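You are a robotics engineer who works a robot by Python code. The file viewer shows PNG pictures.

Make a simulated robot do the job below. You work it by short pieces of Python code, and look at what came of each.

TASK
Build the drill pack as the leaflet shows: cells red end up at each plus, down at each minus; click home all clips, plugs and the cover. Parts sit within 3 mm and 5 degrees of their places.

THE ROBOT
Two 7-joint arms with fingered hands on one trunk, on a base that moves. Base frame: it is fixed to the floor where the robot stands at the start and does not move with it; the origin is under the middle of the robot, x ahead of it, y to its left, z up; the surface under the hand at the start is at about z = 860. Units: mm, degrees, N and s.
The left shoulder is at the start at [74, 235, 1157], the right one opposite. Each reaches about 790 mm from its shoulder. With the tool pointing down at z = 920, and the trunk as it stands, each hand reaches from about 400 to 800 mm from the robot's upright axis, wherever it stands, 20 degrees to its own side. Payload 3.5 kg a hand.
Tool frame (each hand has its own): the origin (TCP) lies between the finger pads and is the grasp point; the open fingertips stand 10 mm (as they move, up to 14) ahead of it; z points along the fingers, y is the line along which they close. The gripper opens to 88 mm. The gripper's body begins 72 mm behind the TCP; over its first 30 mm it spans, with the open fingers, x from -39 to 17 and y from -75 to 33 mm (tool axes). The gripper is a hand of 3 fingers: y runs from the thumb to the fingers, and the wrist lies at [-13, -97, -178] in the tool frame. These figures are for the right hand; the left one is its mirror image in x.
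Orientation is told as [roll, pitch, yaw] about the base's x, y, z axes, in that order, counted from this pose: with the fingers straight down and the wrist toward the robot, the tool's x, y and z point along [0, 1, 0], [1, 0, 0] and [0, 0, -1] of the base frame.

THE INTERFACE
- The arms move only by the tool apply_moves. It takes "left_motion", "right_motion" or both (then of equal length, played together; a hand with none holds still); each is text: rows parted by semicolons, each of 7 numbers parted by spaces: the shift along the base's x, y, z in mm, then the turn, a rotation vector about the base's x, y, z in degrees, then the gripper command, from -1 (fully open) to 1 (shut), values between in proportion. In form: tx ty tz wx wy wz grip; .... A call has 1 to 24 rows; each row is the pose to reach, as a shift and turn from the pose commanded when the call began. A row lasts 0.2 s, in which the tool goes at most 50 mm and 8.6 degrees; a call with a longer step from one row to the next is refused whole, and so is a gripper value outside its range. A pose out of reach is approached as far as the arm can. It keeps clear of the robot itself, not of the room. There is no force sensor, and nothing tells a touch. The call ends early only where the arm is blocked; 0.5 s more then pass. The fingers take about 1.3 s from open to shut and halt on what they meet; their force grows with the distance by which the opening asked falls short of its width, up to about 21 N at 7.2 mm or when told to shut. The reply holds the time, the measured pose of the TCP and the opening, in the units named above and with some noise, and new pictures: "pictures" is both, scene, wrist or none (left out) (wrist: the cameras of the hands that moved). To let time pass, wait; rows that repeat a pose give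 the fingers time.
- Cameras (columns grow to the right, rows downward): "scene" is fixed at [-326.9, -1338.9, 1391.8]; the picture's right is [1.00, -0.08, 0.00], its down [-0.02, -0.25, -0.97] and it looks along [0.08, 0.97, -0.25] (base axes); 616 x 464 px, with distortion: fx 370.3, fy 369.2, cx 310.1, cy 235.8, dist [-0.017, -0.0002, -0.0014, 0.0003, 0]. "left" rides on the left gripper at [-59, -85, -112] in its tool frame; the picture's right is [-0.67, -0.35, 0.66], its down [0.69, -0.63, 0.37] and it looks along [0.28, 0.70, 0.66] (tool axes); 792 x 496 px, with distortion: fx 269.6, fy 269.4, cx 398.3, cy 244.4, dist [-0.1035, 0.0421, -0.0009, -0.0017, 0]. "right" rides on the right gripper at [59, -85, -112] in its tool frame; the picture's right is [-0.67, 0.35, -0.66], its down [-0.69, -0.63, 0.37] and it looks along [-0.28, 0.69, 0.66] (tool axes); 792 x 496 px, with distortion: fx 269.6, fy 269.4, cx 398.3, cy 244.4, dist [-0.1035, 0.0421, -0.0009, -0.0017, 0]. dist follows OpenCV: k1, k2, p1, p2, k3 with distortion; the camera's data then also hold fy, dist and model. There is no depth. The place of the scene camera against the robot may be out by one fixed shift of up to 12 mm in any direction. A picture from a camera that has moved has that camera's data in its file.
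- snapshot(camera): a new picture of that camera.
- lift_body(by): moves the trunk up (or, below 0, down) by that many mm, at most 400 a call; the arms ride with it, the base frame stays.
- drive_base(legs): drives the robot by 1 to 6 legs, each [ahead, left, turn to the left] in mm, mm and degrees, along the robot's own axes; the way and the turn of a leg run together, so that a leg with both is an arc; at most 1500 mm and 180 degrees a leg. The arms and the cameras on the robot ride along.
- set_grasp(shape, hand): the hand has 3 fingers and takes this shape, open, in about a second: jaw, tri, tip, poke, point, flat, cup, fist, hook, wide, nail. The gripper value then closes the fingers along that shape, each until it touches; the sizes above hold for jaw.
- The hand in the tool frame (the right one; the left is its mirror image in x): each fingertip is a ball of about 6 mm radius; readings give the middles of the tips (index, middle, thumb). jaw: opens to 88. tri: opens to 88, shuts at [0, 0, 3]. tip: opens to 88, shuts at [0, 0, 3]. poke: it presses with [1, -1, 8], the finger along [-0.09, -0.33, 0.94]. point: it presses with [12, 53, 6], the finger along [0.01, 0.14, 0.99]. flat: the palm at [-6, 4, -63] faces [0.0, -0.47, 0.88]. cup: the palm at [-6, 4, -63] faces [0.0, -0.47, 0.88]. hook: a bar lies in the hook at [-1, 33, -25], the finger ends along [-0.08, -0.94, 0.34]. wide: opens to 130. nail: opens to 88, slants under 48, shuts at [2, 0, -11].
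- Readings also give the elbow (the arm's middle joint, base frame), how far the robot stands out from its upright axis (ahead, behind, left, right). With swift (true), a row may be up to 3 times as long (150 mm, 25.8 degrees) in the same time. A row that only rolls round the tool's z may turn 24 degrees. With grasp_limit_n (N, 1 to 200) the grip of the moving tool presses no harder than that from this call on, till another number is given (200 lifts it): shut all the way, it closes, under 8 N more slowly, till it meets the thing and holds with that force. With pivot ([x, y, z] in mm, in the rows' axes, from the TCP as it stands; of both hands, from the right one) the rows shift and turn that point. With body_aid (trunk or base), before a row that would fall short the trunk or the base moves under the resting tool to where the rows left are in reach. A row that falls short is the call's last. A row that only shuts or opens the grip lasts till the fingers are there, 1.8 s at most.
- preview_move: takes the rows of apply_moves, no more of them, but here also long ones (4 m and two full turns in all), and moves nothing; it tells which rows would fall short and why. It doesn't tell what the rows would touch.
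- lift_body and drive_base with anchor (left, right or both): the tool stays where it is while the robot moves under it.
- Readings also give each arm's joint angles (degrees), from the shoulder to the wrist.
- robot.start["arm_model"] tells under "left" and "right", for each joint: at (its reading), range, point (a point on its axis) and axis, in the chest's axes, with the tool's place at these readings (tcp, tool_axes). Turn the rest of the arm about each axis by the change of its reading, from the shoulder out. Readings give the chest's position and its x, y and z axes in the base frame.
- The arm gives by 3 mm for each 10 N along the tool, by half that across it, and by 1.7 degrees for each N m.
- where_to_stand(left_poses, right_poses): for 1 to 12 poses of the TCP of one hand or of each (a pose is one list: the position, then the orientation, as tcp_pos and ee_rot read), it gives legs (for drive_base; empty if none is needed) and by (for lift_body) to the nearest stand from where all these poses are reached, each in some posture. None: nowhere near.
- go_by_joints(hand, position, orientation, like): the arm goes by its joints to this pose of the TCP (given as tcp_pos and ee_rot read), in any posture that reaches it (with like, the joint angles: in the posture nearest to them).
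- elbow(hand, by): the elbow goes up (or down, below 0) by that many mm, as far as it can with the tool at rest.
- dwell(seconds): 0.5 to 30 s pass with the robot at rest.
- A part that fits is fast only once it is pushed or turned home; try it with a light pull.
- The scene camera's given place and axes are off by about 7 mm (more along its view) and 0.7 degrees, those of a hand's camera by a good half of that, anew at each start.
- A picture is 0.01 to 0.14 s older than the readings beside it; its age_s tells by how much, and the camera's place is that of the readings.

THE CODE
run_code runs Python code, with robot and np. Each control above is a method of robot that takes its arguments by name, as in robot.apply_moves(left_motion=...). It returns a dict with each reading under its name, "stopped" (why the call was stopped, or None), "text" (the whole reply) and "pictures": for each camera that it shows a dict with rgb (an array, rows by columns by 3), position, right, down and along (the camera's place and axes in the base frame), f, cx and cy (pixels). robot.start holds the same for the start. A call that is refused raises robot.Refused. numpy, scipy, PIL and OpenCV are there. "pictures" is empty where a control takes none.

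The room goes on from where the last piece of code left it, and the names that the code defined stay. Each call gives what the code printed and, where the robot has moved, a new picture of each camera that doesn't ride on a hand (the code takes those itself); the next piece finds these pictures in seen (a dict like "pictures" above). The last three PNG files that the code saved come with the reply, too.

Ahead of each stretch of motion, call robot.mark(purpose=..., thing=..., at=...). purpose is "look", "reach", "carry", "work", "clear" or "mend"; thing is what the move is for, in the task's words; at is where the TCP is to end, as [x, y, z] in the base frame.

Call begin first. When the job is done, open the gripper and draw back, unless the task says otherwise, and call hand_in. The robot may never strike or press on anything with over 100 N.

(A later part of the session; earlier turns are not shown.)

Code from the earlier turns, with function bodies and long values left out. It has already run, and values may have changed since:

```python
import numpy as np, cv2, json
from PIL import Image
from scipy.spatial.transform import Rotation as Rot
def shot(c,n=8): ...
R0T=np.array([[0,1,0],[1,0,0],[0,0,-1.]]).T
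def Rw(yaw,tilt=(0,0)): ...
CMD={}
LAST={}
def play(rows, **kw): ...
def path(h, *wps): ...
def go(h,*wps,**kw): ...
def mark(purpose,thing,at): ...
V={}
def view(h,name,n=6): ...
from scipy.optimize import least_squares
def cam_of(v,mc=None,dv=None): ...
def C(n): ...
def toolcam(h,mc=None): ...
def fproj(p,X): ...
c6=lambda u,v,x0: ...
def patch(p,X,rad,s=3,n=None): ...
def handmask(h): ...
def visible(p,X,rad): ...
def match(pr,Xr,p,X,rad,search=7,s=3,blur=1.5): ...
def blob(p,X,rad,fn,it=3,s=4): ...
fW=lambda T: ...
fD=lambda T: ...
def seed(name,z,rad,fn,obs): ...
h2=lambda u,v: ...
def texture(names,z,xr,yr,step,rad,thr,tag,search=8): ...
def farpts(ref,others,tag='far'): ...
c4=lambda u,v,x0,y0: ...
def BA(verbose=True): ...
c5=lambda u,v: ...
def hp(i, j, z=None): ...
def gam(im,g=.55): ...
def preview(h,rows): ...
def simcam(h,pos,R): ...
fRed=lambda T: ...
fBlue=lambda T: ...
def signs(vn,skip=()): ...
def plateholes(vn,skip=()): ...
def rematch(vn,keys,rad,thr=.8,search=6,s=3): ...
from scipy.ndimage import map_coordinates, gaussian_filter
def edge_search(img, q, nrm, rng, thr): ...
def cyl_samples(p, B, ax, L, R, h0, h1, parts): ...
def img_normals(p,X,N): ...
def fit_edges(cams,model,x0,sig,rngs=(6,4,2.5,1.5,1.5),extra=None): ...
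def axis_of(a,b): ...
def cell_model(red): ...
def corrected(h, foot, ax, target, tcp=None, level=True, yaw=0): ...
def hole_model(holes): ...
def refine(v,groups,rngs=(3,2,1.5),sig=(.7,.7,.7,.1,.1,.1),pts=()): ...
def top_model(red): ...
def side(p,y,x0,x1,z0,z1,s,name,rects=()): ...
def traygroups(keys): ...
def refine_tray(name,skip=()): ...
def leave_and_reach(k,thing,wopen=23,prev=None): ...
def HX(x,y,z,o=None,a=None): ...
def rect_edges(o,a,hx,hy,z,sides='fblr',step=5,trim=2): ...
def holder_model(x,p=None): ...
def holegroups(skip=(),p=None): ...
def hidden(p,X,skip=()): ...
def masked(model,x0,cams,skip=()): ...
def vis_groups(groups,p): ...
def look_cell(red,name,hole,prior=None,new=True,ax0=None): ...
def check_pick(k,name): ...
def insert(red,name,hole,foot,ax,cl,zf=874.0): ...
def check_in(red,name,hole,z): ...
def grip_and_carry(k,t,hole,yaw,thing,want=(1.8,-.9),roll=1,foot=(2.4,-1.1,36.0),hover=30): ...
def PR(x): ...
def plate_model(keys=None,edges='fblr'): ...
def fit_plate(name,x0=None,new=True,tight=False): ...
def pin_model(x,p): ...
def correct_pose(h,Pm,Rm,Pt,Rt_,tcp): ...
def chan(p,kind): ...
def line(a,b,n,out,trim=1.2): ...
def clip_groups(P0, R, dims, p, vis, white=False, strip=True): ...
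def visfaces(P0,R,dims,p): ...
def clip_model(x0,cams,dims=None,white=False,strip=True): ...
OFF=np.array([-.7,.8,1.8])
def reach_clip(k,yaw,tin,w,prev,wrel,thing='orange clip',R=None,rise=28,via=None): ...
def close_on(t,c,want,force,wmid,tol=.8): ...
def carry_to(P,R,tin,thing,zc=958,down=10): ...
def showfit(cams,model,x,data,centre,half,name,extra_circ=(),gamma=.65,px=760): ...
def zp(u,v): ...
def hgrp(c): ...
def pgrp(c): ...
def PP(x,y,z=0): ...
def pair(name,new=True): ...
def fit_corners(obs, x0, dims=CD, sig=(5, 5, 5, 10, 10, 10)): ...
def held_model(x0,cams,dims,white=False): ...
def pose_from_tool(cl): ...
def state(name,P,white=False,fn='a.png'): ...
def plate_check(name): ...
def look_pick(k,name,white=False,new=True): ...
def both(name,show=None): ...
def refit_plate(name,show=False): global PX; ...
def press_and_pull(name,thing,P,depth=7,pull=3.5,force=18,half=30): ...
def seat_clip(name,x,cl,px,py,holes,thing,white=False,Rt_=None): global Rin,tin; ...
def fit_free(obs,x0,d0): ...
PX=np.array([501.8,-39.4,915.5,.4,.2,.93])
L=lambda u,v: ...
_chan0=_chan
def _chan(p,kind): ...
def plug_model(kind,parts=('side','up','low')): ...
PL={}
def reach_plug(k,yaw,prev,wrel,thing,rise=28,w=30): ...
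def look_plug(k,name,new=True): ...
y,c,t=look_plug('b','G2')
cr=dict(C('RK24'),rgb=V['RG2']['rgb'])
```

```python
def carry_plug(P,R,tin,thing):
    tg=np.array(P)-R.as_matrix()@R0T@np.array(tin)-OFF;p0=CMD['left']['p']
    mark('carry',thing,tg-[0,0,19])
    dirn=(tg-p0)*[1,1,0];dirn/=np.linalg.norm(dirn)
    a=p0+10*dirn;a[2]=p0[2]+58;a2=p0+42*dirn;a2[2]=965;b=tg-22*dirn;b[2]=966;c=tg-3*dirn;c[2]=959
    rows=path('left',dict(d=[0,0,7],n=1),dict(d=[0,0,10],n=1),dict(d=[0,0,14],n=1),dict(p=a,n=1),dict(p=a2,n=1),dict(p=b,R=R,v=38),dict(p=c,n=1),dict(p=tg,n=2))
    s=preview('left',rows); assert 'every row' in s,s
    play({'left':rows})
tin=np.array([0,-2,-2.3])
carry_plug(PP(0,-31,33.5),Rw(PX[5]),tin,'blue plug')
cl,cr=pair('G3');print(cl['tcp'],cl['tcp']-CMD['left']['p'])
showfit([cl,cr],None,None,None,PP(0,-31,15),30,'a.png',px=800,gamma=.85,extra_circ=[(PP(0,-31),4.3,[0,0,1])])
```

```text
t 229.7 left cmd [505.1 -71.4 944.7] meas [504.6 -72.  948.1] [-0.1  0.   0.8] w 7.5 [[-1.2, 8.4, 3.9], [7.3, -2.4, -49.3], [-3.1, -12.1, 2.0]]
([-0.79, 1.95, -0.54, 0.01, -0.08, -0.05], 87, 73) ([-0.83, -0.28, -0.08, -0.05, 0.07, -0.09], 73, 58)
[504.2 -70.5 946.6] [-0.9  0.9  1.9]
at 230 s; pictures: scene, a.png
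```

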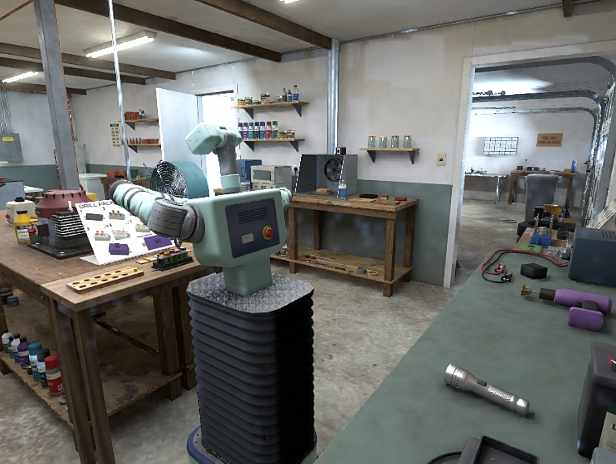

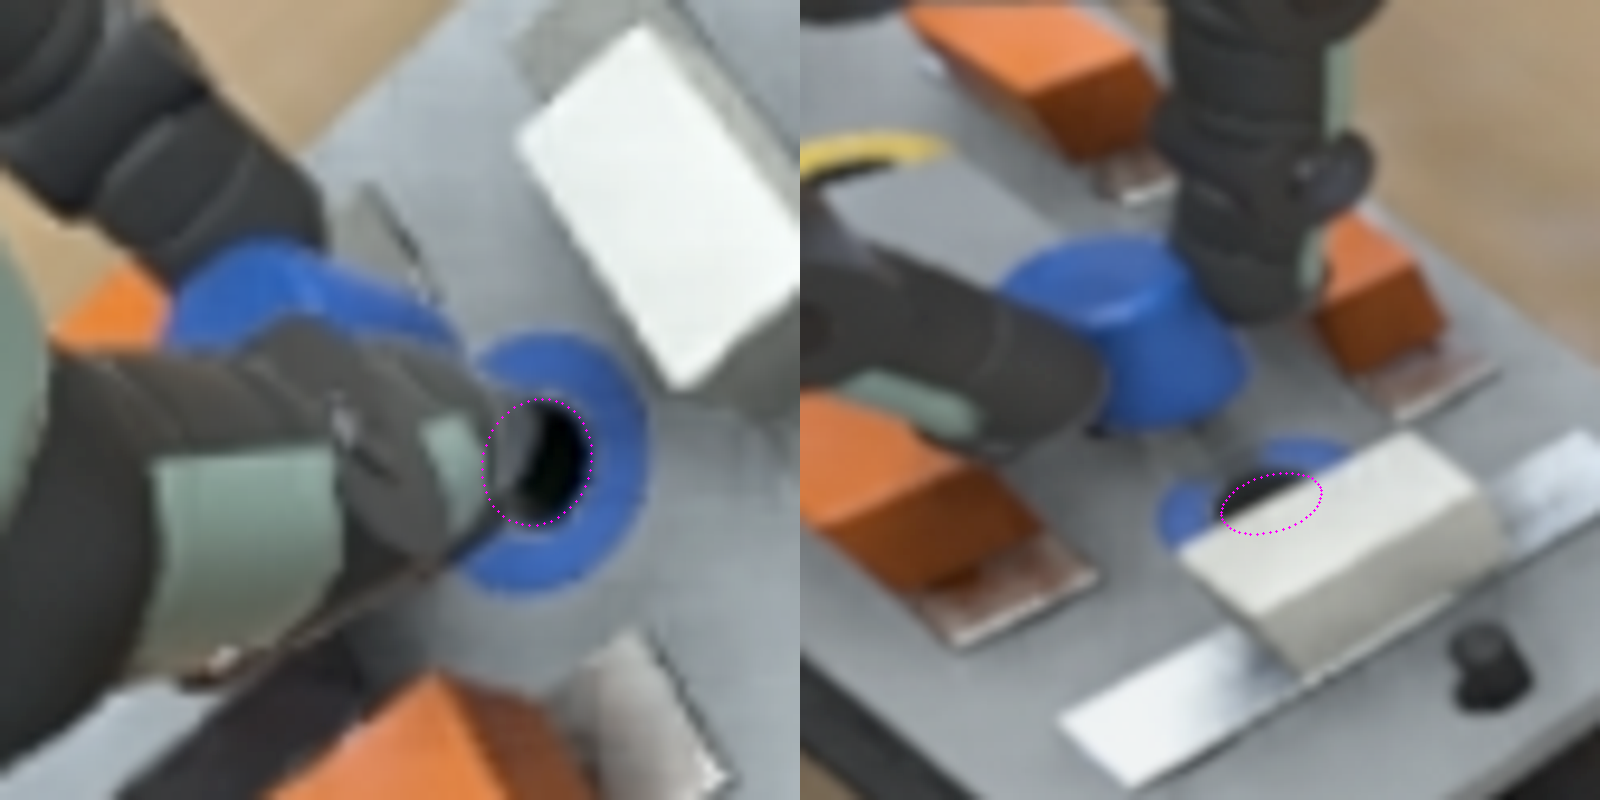

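```python
for h,n in(('left','G3'),('right','RG3')):
    V[n]['rgb']=shot(h,16)['rgb']
    for k_ in [k for k in V[n] if k.startswith('_')]: del V[n][k_]
cl,cr=pair('G3',new=False)
def plug_pose_model(kind,R_=6.7,H=13.2):
    def m(y,p):
        ax=Rot.from_euler('xy',y[3:5],degrees=True).apply([0,0,1]);B=y[:3]-ax*H
        X,N=cyl_samples(p,B,ax,H,R_,0,H,['side','up','low']);return [(X,N,kind,1,5)]
    return m
m=plug_pose_model('blu');y0=np.r_[cl['tcp']+cl['Rt']@tin,0,0]
y,sd,n,data=fit_edges([cl,cr],m,y0,np.array([2,2,2,6,6]),rngs=(3,2,1.5,1.5));print(y0,y,sd,n,cl['Rt'].T@(y[:3]-cl['tcp']),PR(PX).T@(y[:3]-PX[:3]))
showfit([cl,cr],m,y,data,PP(0,-31,17),22,'a.png',px=800,gamma=.7)
showfit([cl,cr],None,y,None,PP(0,-31,10),16,'b.png',px=800,gamma=1)
im=np.array(Image.open('b.png')).astype(float);Image.fromarray(np.clip((im-40)*2.6,0,255).astype(np.uint8)).save('b.png')
print([robot.snapshot(camera='left')['text'][:0]])
```

```text
([-0.79, 1.95, -0.54, 0.01, -0.08, -0.05], 87, 73) ([-0.82, -0.27, -0.09, -0.05, 0.07, -0.09], 74, 57)
[502.2 -70.6 948.9   0.    0. ] [502.4 -70.1 948.5  -3.9   8.9] [0.2 0.2 0.1 1.2 1.2] (48, 40) [ 0.4 -1.8 -1.9] [ -0.  -30.5  33.2]
['']
at 230 s; pictures: a.png, b.png
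```

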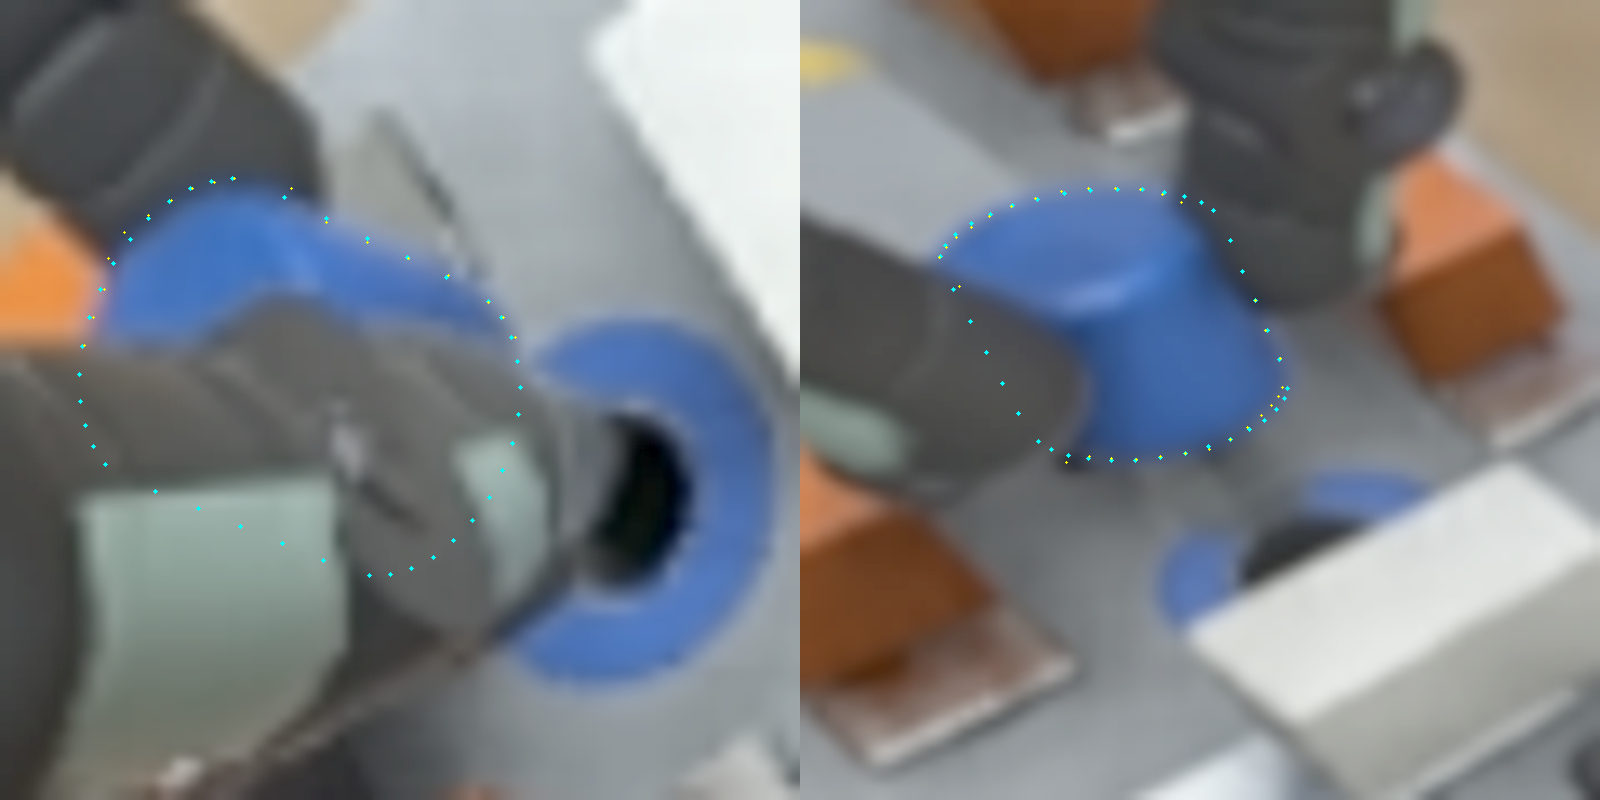

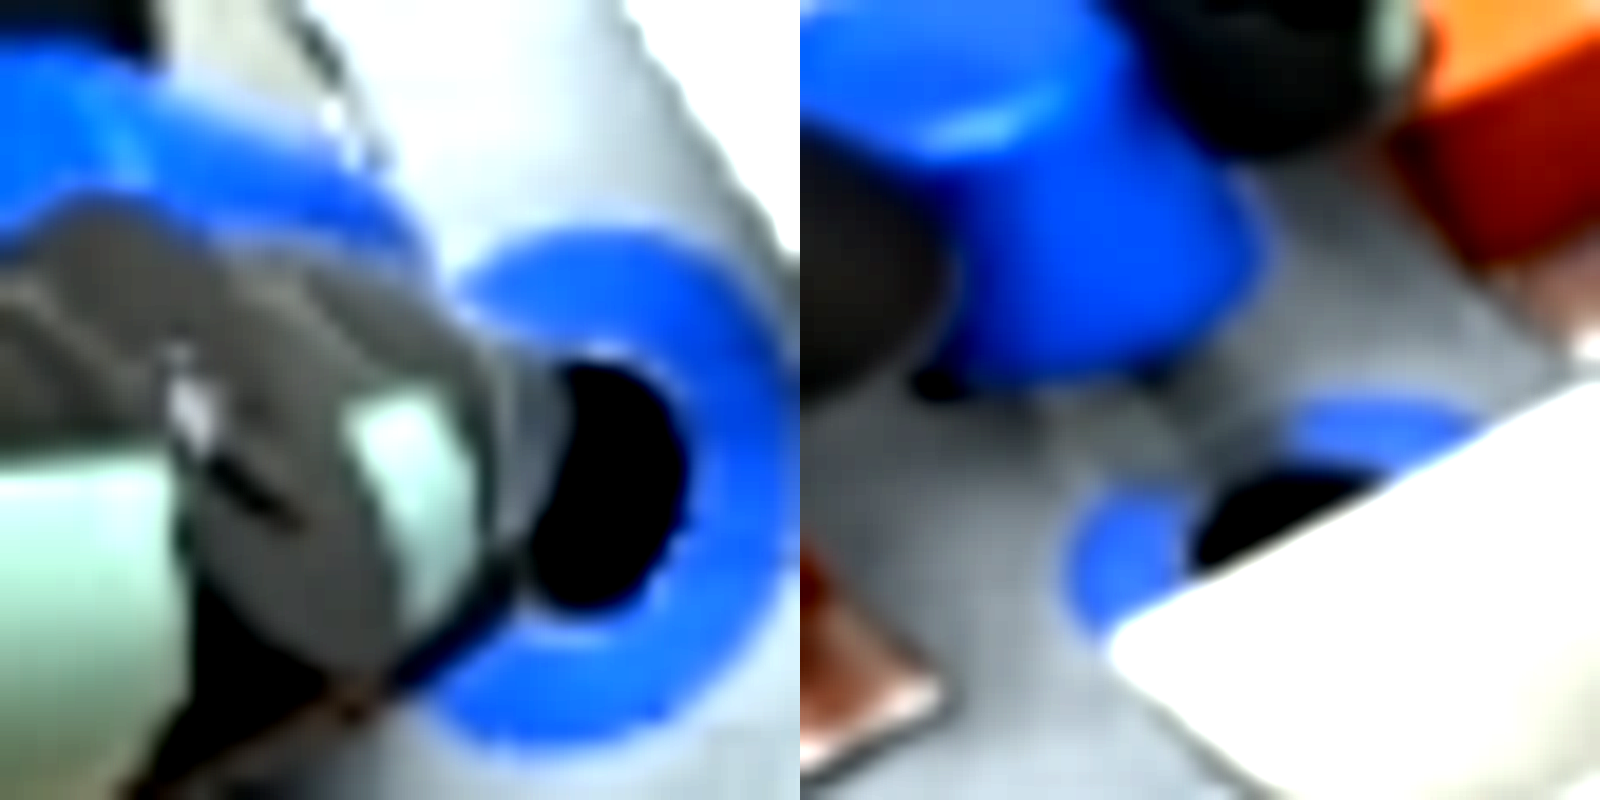

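```python
from scipy.spatial import ConvexHull
def axis_of(y): return Rot.from_euler('xy',y[3:5],degrees=True).apply([0,0,1])
def hull_of(c,top_,ax,h0,h1,r):
    a=np.cross(ax,[1,0,0]);a/=np.linalg.norm(a);b=np.cross(ax,a);th=np.linspace(0,2*np.pi,48,endpoint=False);ci=r*(np.outer(np.cos(th),a)+np.outer(np.sin(th),b))
    return ConvexHull(fproj(c,np.r_[top_-ax*h0+ci,top_-ax*h1+ci]))
def hdist(H,u): return (H.equations[:,:2]@np.atleast_2d(u).T+H.equations[:,2:]).max(0)
pinL=np.array([zp(*q) for q in [(562,372),(572,410),(562,470),(535,522),(470,318),(540,347)]])
pinR=np.array([zp(*q) for q in [(1130,488),(1190,492),(1250,470),(1285,425)]])
def fit_plug(cams,data,pins,y0,rp=(3.5,.3),Lp=(15,3),RH=(6.7,13.2)):
    def f(y):
        ax=axis_of(y);e=[]
        for c,(mm,nr,ok),pp in zip(cams,data,pins):
            if ok.any(): e.append(hdist(hull_of(c,y[:3],ax,0,y[8],y[7]),mm[ok])/.3)
            if len(pp): e.append(hdist(hull_of(c,y[:3],ax,y[8],y[8]+y[6],y[5]),pp)/.3)
        return np.r_[np.concatenate(e),(y[:5]-y0[:5])/[3,3,3,8,8],(y[5]-rp[0])/rp[1],(y[6]-Lp[0])/Lp[1],(y[7]-RH[0])/.2,(y[8]-RH[1])/.4]
    s=least_squares(f,np.r_[y0[:5],rp[0],Lp[0],RH],loss='soft_l1');y=s.x
    tip=y[:3]-axis_of(y)*(y[8]+y[6]);print('plug',y.round(2).tolist(),'tip on plate',(PR(PX).T@(tip-PX[:3])).round(2).tolist(),'sd',np.sqrt(np.diag(np.linalg.inv(s.jac.T@s.jac))).round(2).tolist());return y,tip
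def show_plug(cams,y,P,half,fn,ring=None,gain=None):
    ax=axis_of(y);circ=[(y[:3],y[7],ax),(y[:3]-ax*y[8],y[7],ax),(y[:3]-ax*(y[8]+y[6]),y[5],ax)]+([(ring,4.3,[0,0,1]),(ring,9,[0,0,1])] if ring is not None else [])
    showfit(cams,None,None,None,P,half,fn,px=800,gamma=.7,extra_circ=circ)
yy,tip=fit_plug([cl,cr],data,[pinL,pinR],y)
show_plug([cl,cr],yy,PP(0,-31,15),20,'a.png',PP(0,-31))
```

```text
plug [501.71, -70.7, 949.4, -4.64, 3.74, 2.45, 15.01, 6.2, 13.71] tip on plate [-2.52, -33.55, 5.56] sd [0.15, 0.24, 0.18, 0.98, 1.01, 0.13, 3.0, 0.09, 0.19]
at 230 s; pictures: a.png
```

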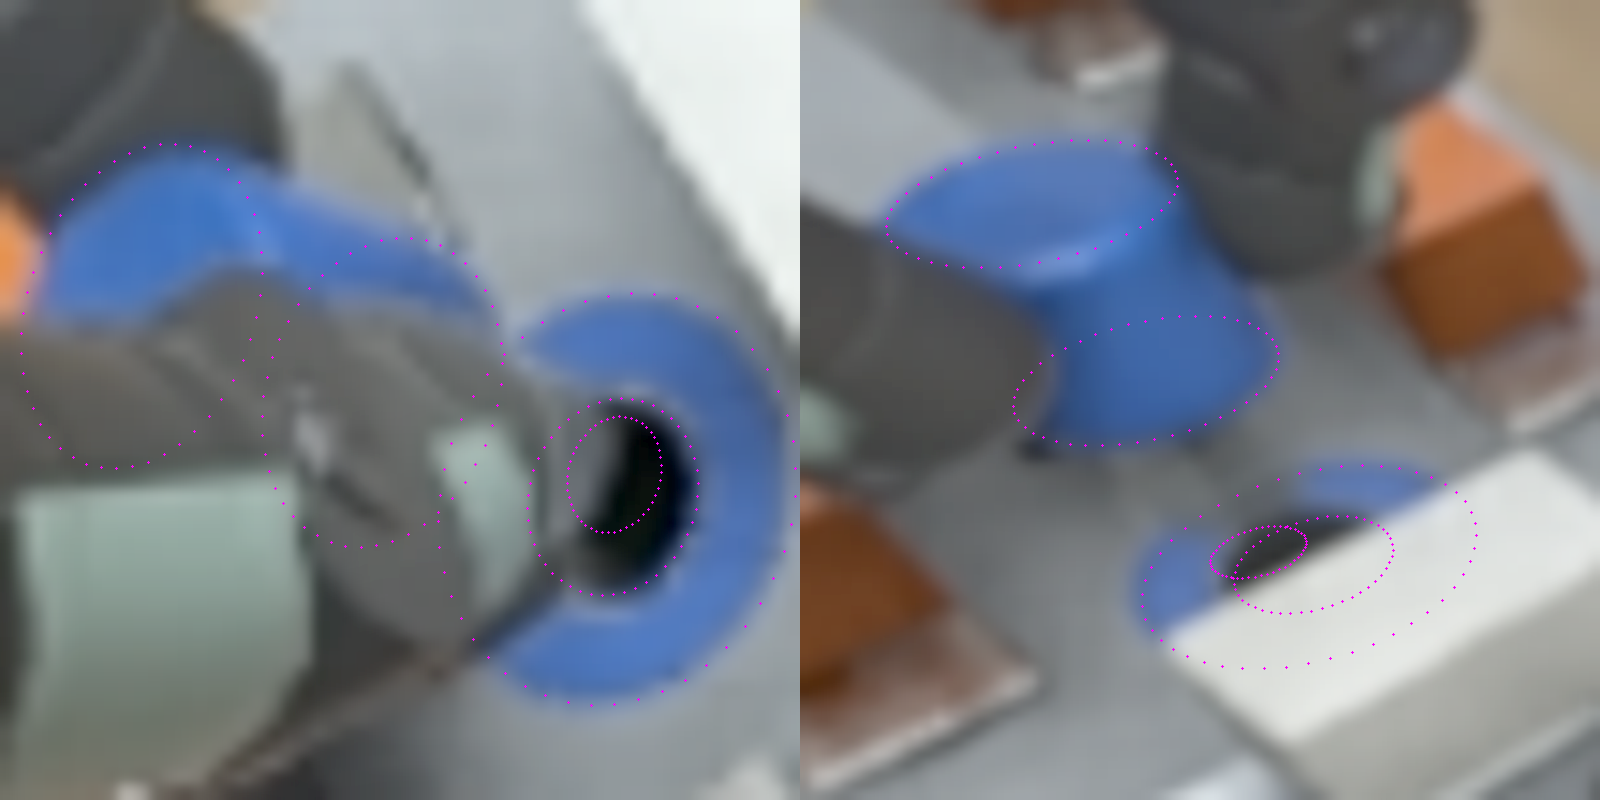

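```python
for L0 in(8,10,12):
    yy,tip=fit_plug([cl,cr],data,[pinL,pinR],y,rp=(3.7,.3),Lp=(L0,2))
yy,tip=fit_plug([cl,cr],data,[pinL,pinR],y,rp=(3.7,.3),Lp=(10,2))
show_plug([cl,cr],yy,PP(0,-31,15),20,'a.png',PP(0,-31))
```

```text
plug [501.79, -70.81, 949.11, -2.23, 4.53, 3.95, 10.1, 6.37, 13.43] tip on plate [-2.42, -32.22, 10.38] sd [0.14, 0.22, 0.17, 0.95, 0.73, 0.22, 0.3, 0.09, 0.19]
plug [501.79, -70.82, 949.11, -2.2, 4.49, 3.94, 10.13, 6.37, 13.43] tip on plate [-2.41, -32.22, 10.36] sd [0.14, 0.22, 0.17, 0.94, 0.72, 0.21, 0.3, 0.09, 0.19]
plug [501.77, -70.83, 949.13, -2.19, 4.38, 3.9, 10.2, 6.36, 13.44] tip on plate [-2.39, -32.23, 10.3] sd [0.14, 0.22, 0.17, 0.93, 0.7, 0.21, 0.29, 0.09, 0.19]
plug [501.79, -70.82, 949.11, -2.2, 4.49, 3.94, 10.13, 6.37, 13.43] tip on plate [-2.41, -32.22, 10.36] sd [0.14, 0.22, 0.17, 0.94, 0.72, 0.21, 0.3, 0.09, 0.19]
at 230 s; pictures: a.png
```

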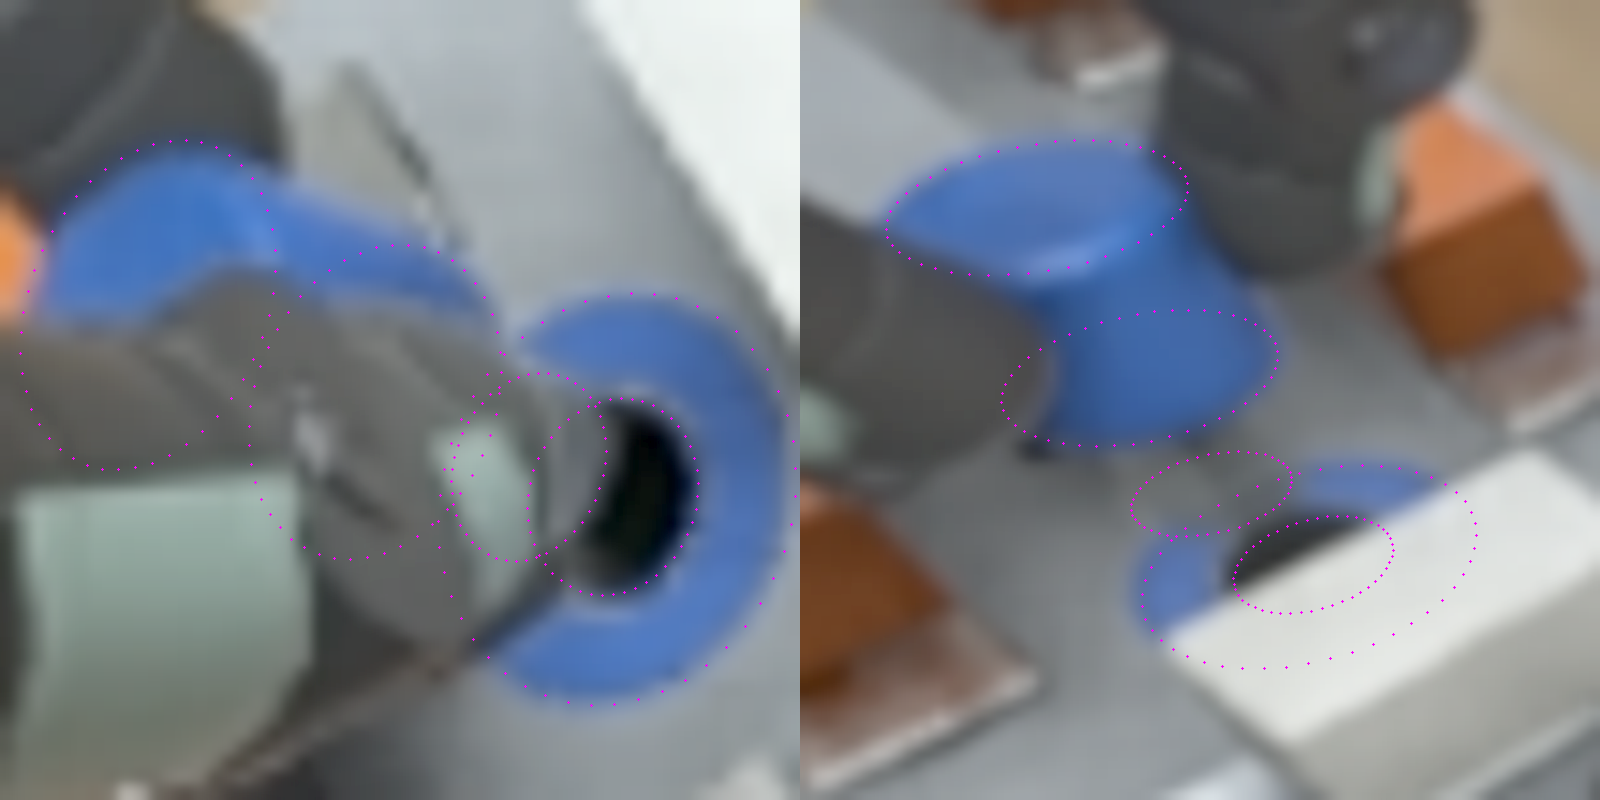

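```python
def aim_plug(y,tip,cl,target,gain=1.):
    ax=axis_of(y);z=PR(PX)[:,2];rv=np.cross(ax,z);dR=Rot.from_rotvec(rv/np.linalg.norm(rv)*np.arcsin(np.linalg.norm(rv))*gain)
    c=CMD['left'];pos=c['p']+(np.array(target)+dR.apply(cl['tcp']-tip)-cl['tcp'])
    global tin,ain
    tin=cl['Rt'].T@(y[:3]-cl['tcp']);ain=cl['Rt'].T@ax
    print('move',pos-c['p'],(dR*c['R']).as_euler('xyz',degrees=True));return pos,dR*c['R']
def y_from_tool(cl,y):
    ax=cl['Rt']@ain;return np.r_[cl['tcp']+cl['Rt']@tin,np.degrees(-np.arcsin(ax[1])),np.degrees(np.arctan2(ax[0],ax[2])),y[5:]]
pos,R=aim_plug(yy,tip,cl,PP(-.4,-31,2.6))
go('left',dict(p=pos,R=R,n=2))
view('left','G4',12);view('right','RG4',12);cl,cr=pair('G4',new=False)
y1=y_from_tool(cl,yy);print(y1,PR(PX).T@(y1[:3]-axis_of(y1)*23.5-PX[:3]))
show_plug([cl,cr],y1,PP(0,-31,11),18,'a.png',PP(0,-31))
showfit([cl,cr],None,None,None,PP(0,-31,11),18,'b.png',px=800,gamma=1)
im=np.array(Image.open('b.png')).astype(float);Image.fromarray(np.clip((im-15)*2.2,0,255).astype(np.uint8)).save('b.png')
```

```text
move [ 0.4  0.3 -7.5] [ 2.5 -4.3  0.8]
t 230.4 left cmd [505.5 -71.  937.2] meas [505.8 -72.  940.5] [ 2.3 -4.3  0.7] w 6.2 [[-4.2, 8.0, 3.7], [7.3, -2.4, -49.3], [-2.7, -10.4, 1.8]]
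([0.48, 1.27, -0.06, 0.0, -0.1, -0.03], 85, 68) ([-0.9, -0.67, 0.12, -0.08, 0.07, -0.09], 64, 58)
[502.8 -70.8 941.7   0.1   0.2   3.9  10.1   6.4  13.4] [  0.4 -31.3   2.9]
at 230 s; pictures: scene, a.png, b.png
```

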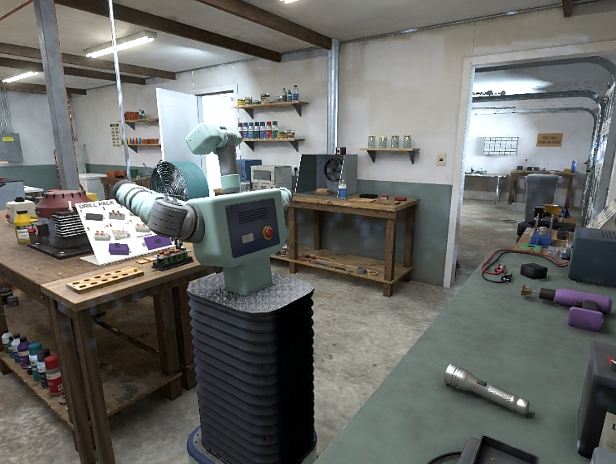

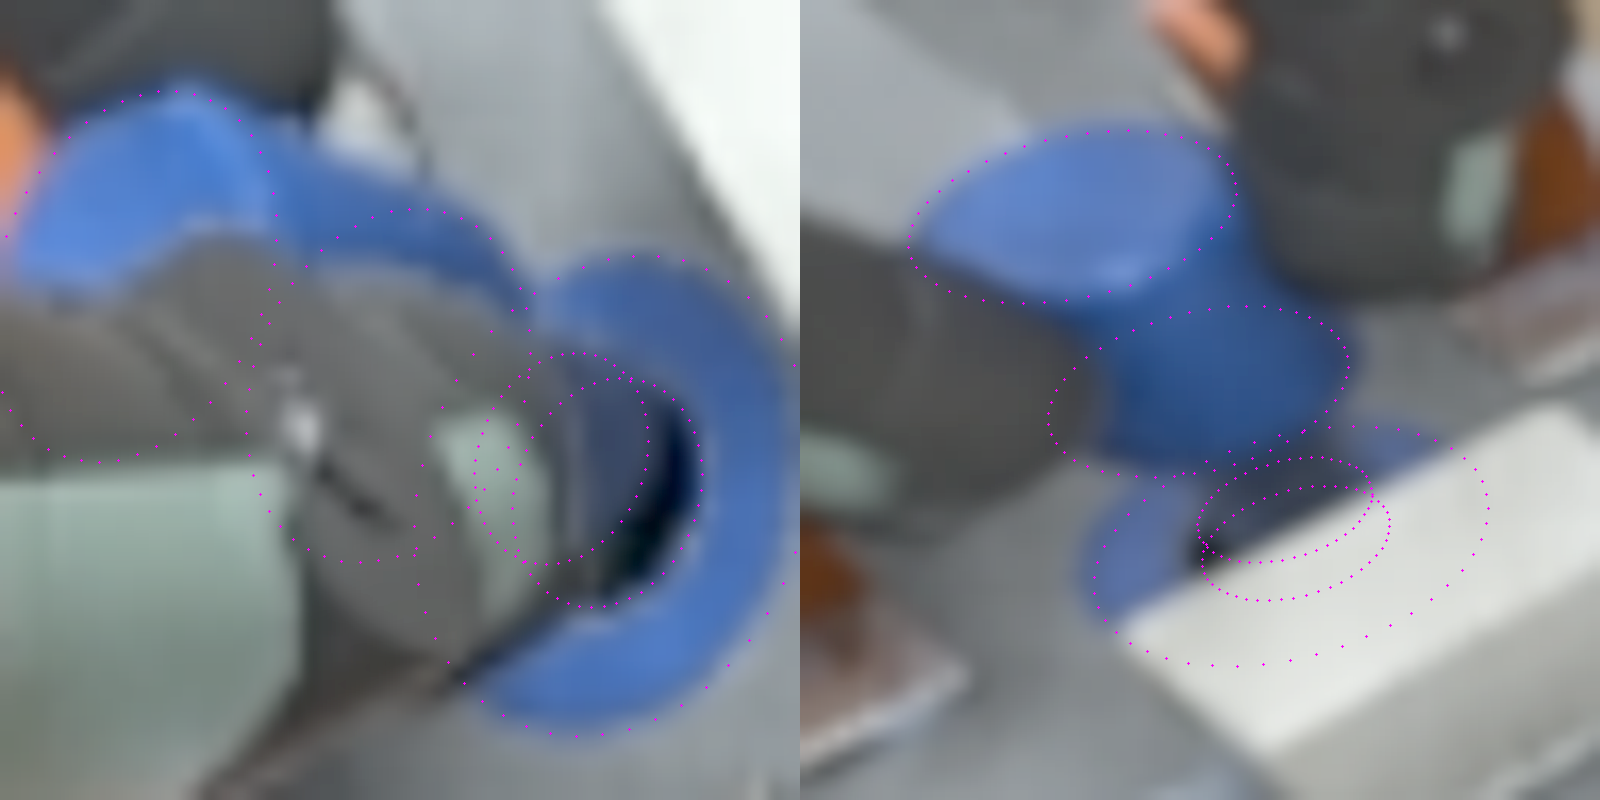

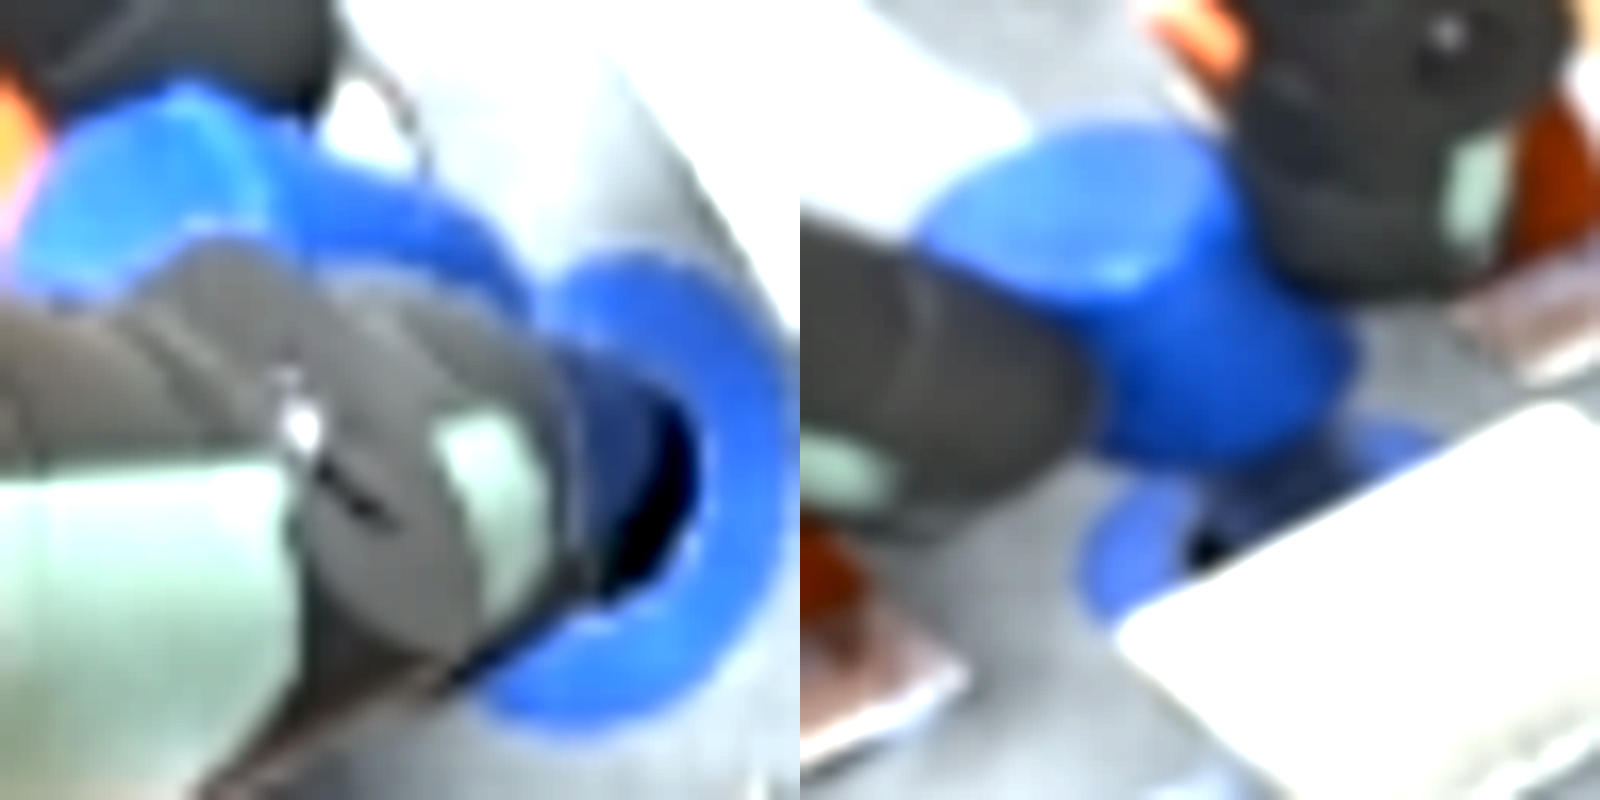

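```python
Z=lambda l: np.array([zp(*q) for q in l])
def fit_ring(cams,outer,inner,P0):
    def f(y):
        e=[]
        for c,o,i in zip(cams,outer,inner):
            if len(o): e.append(hdist(hull_of(c,y[:3],np.array([0,0,1.]),0,.01,y[3]),o)/.3)
            if len(i): e.append(hdist(hull_of(c,y[:3],np.array([0,0,1.]),0,.01,y[4]),i)/.3)
        return np.r_[np.concatenate(e),(y[:3]-P0)/1.5,(y[3]-9)/.3,(y[4]-4.4)/.2]
    y=least_squares(f,np.r_[P0,9,4.4],loss='soft_l1').x;print('ring',y.round(2).tolist(),'vs',(y[:3]-P0).round(2).tolist());return y[:3]
ring=fit_ring([cl,cr],[Z([(560,283),(640,254),(720,282),(775,360),(790,470),(768,600),(700,685),(580,733),(500,715)]),Z([(1150,485),(1100,515),(1080,570),(1105,622),(1370,416),(1430,432)])],[Z([(670,390),(698,450),(690,520),(655,585),(610,602)]),Z([(1188,550)])],PP(0,-31))
hd=[Z([(190,82),(110,110),(50,170),(15,260),(420,178),(490,230),(530,295)]),Z([(1120,122),(1030,140),(960,190),(920,240),(1200,140),(1360,345),(1340,400),(1200,470),(1120,458)])]
y2,tip=fit_plug([cl,cr],[(h_,None,np.ones(len(h_),bool)) for h_ in hd],[Z([(600,358),(660,400),(658,450),(640,510),(610,560)]),Z([(1340,425),(1372,470),(1195,490),(1225,545)])],y1,rp=(3.7,.3),Lp=(10.2,.5))
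print('tip-ring',tip-ring,'top in tool',cl['Rt'].T@(y2[:3]-cl['tcp']))
```

```text
ring [502.14, -70.35, 916.02, 8.98, 4.57] vs [-0.16, 0.04, 0.73]
plug [503.18, -70.73, 940.98, 0.27, -0.39, 3.73, 11.81, 6.61, 12.66] tip on plate [1.04, -31.23, 1.23] sd [0.17, 0.29, 0.27, 1.02, 0.61, 0.1, 0.43, 0.12, 0.38]
tip-ring [ 1.2 -0.3  0.5] top in tool [-0.2 -2.1 -1.8]
at 230 s; pictures: none, as the robot has not moved
```

```python
tin=cl['Rt'].T@(y2[:3]-cl['tcp']);ain=cl['Rt'].T@axis_of(y2);z0=cl['tcp'][2]-CMD['left']['p'][2]
go('left',dict(d=[-1.15,.3,0],n=1),dict(d=[0,0,-5],n=2),grasp_limit_n=8)
view('left','G5',10);view('right','RG5',10);cl,cr=pair('G5',new=False)
y1=y_from_tool(cl,y2);print(y1,cl['tcp'][2]-CMD['left']['p'][2],z0)
show_plug([cl,cr],y1,PP(0,-31,9),20,'a.png',ring)
```

```text
t 231.4 left cmd [504.4 -70.7 932.2] meas [504.  -70.4 937. ] [ 2.2 -4.3  0.7] w 8.2 [[-0.8, 8.6, 3.3], [8.2, -2.1, -48.6], [-3.2, -12.8, 1.8]]
([-0.19, 1.71, -0.58, -0.05, -0.06, -0.05], 82, 65) ([-1.56, -0.3, -0.21, -0.04, -0.07, -0.12], 67, 51)
[501.4 -70.6 938.3   0.2  -0.5   3.7  11.8   6.6  12.7] 4.500244690553586 2.154897603555696
at 231 s; pictures: scene, a.png
```

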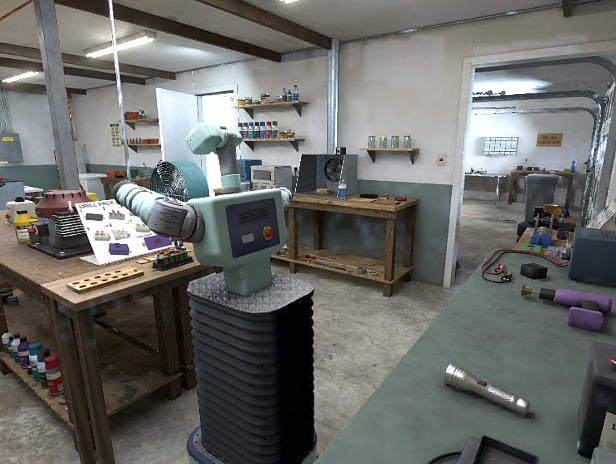

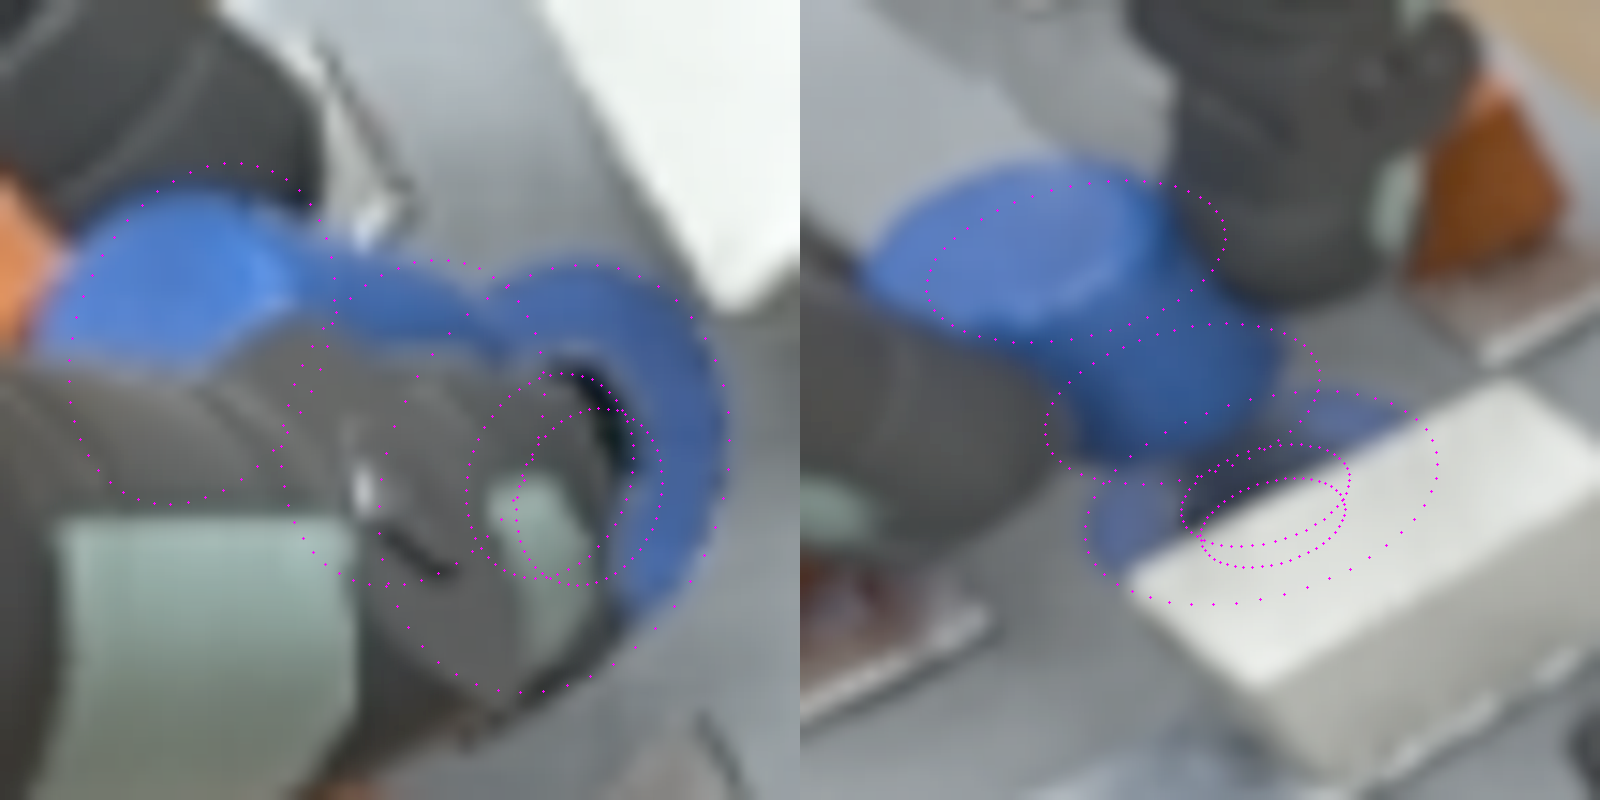

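```python
showfit([cl,cr],None,None,None,PP(0,-31,9),20,'b.png',px=800,gamma=1)
im=np.array(Image.open('b.png')).astype(float);Image.fromarray(np.clip((im-10)*2.3,0,255).astype(np.uint8)).save('b.png')
hd=[Z([(190,190),(110,215),(50,290),(32,345),(280,215),(400,255),(470,290)]),Z([(1060,157),(960,180),(890,230),(862,270),(1140,180),(1285,340),(1270,400),(1200,450),(1120,465)])]
y3,tip=fit_plug([cl,cr],[(h_,None,np.ones(len(h_),bool)) for h_ in hd],[[],[]],y1,rp=(3.7,.1),Lp=(11,.1))
print('tip-ring',tip-ring,'top in tool',cl['Rt'].T@(y3[:3]-cl['tcp']))
show_plug([cl,cr],y3,PP(0,-31,9),20,'a.png',ring)
```

```text
plug [499.45, -69.89, 940.56, -0.65, -7.13, 3.7, 11.0, 6.59, 13.24] tip on plate [0.15, -30.76, 1.22] sd [0.17, 0.25, 0.23, 1.7, 1.41, 0.1, 0.1, 0.12, 0.26]
tip-ring [0.3 0.2 0.5] top in tool [ 0.6 -3.8 -4.1]
at 231 s; pictures: b.png, a.png
```

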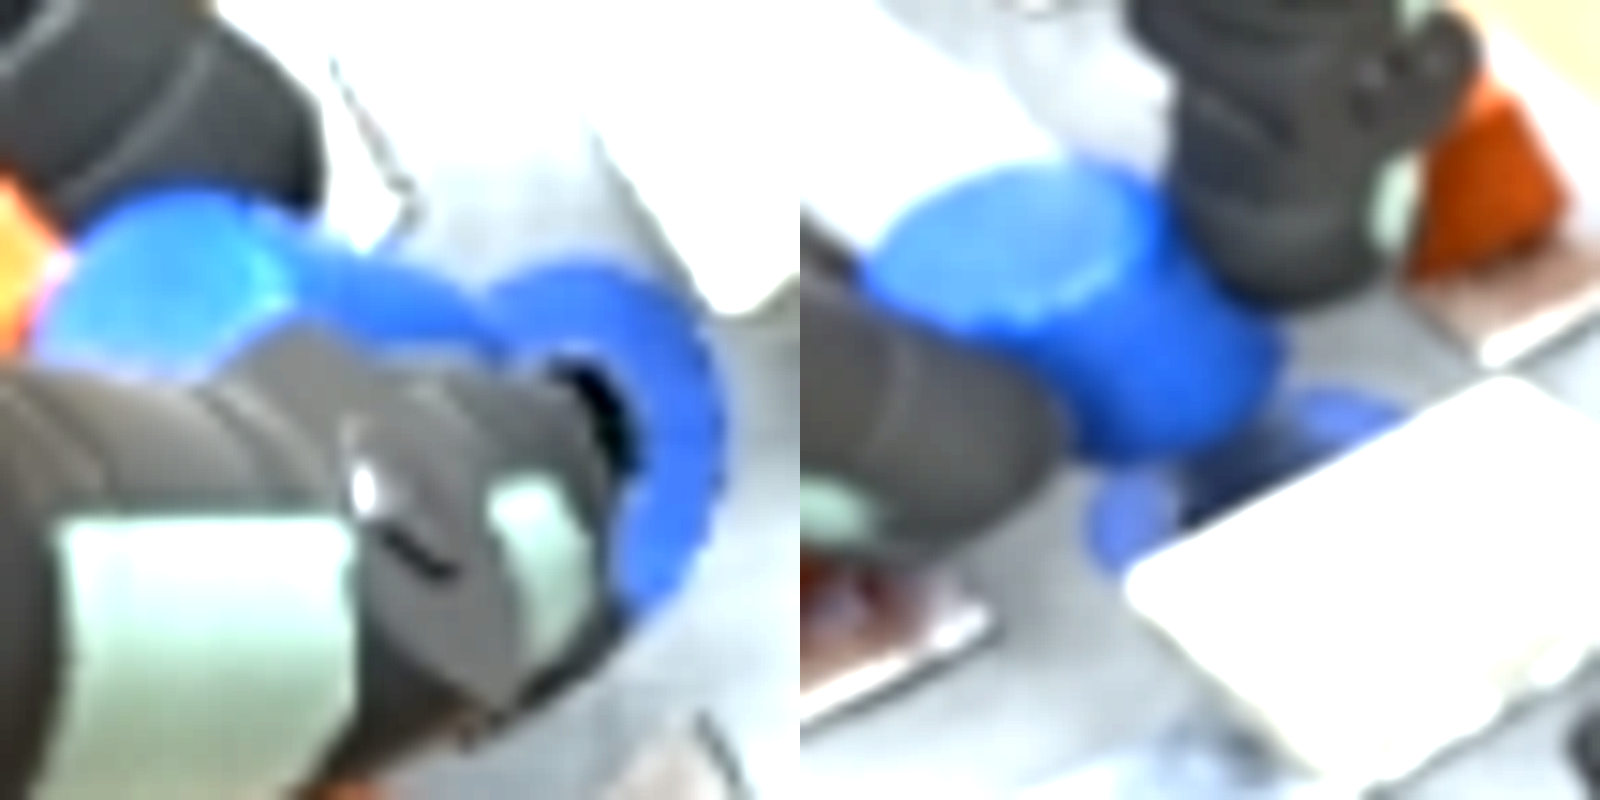

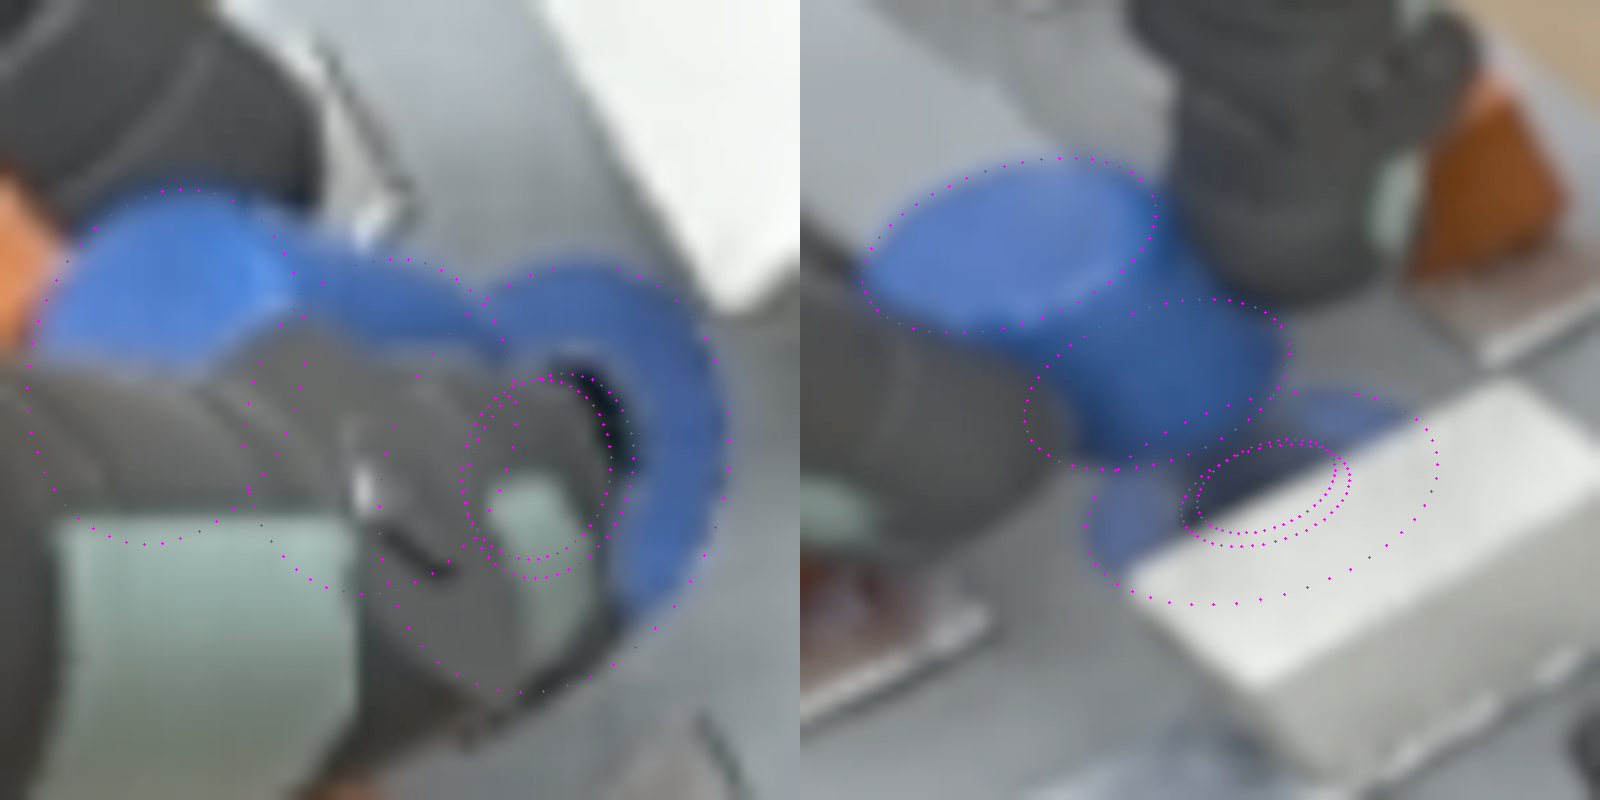

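```python
mark('mend','blue plug',CMD['left']['p']+[1,0,5])
R=Rot.from_euler('y',3.5,degrees=True)*CMD['left']['R']
go('left',dict(d=[0,0,4],n=1),dict(d=[1,0,1.5],R=R,n=1))
view('left','G6',12);view('right','RG6',12);cl,cr=pair('G6',new=False)
tin=C('G5')['Rt'].T@(y3[:3]-C('G5')['tcp']);ain=C('G5')['Rt'].T@axis_of(y3);y1=y_from_tool(cl,y3);print(y1,cl['tcp']-CMD['left']['p'])
show_plug([cl,cr],y1,PP(0,-31,11),19,'a.png',ring)
def enh(cams,P,half,fn='b.png',o=10,g=2.3):
    showfit(cams,None,None,None,P,half,fn,px=800,gamma=1)
    im=np.array(Image.open(fn)).astype(float);Image.fromarray(np.clip((im-o)*g,0,255).astype(np.uint8)).save(fn)
enh([cl,cr],PP(0,-31,11),19)
```

```text
t 232.4 left cmd [505.4 -70.7 937.7] meas [505.8 -71.7 939.2] [ 2.6 -0.9  0.8] w 6.3 [[0.5, 8.9, 3.6], [8.1, -2.7, -47.4], [-1.4, -11.9, 2.0]]
([-1.72, 1.41, -1.06, -0.0, -0.06, -0.04], 83, 62) ([-1.31, -0.08, -0.21, -0.02, -0.07, -0.12], 72, 60)
[501.3 -69.5 942.9  -0.3  -3.6   3.7  11.    6.6  13.2] [-0.1  0.9  1.1]
at 232 s; pictures: scene, a.png, b.png
```

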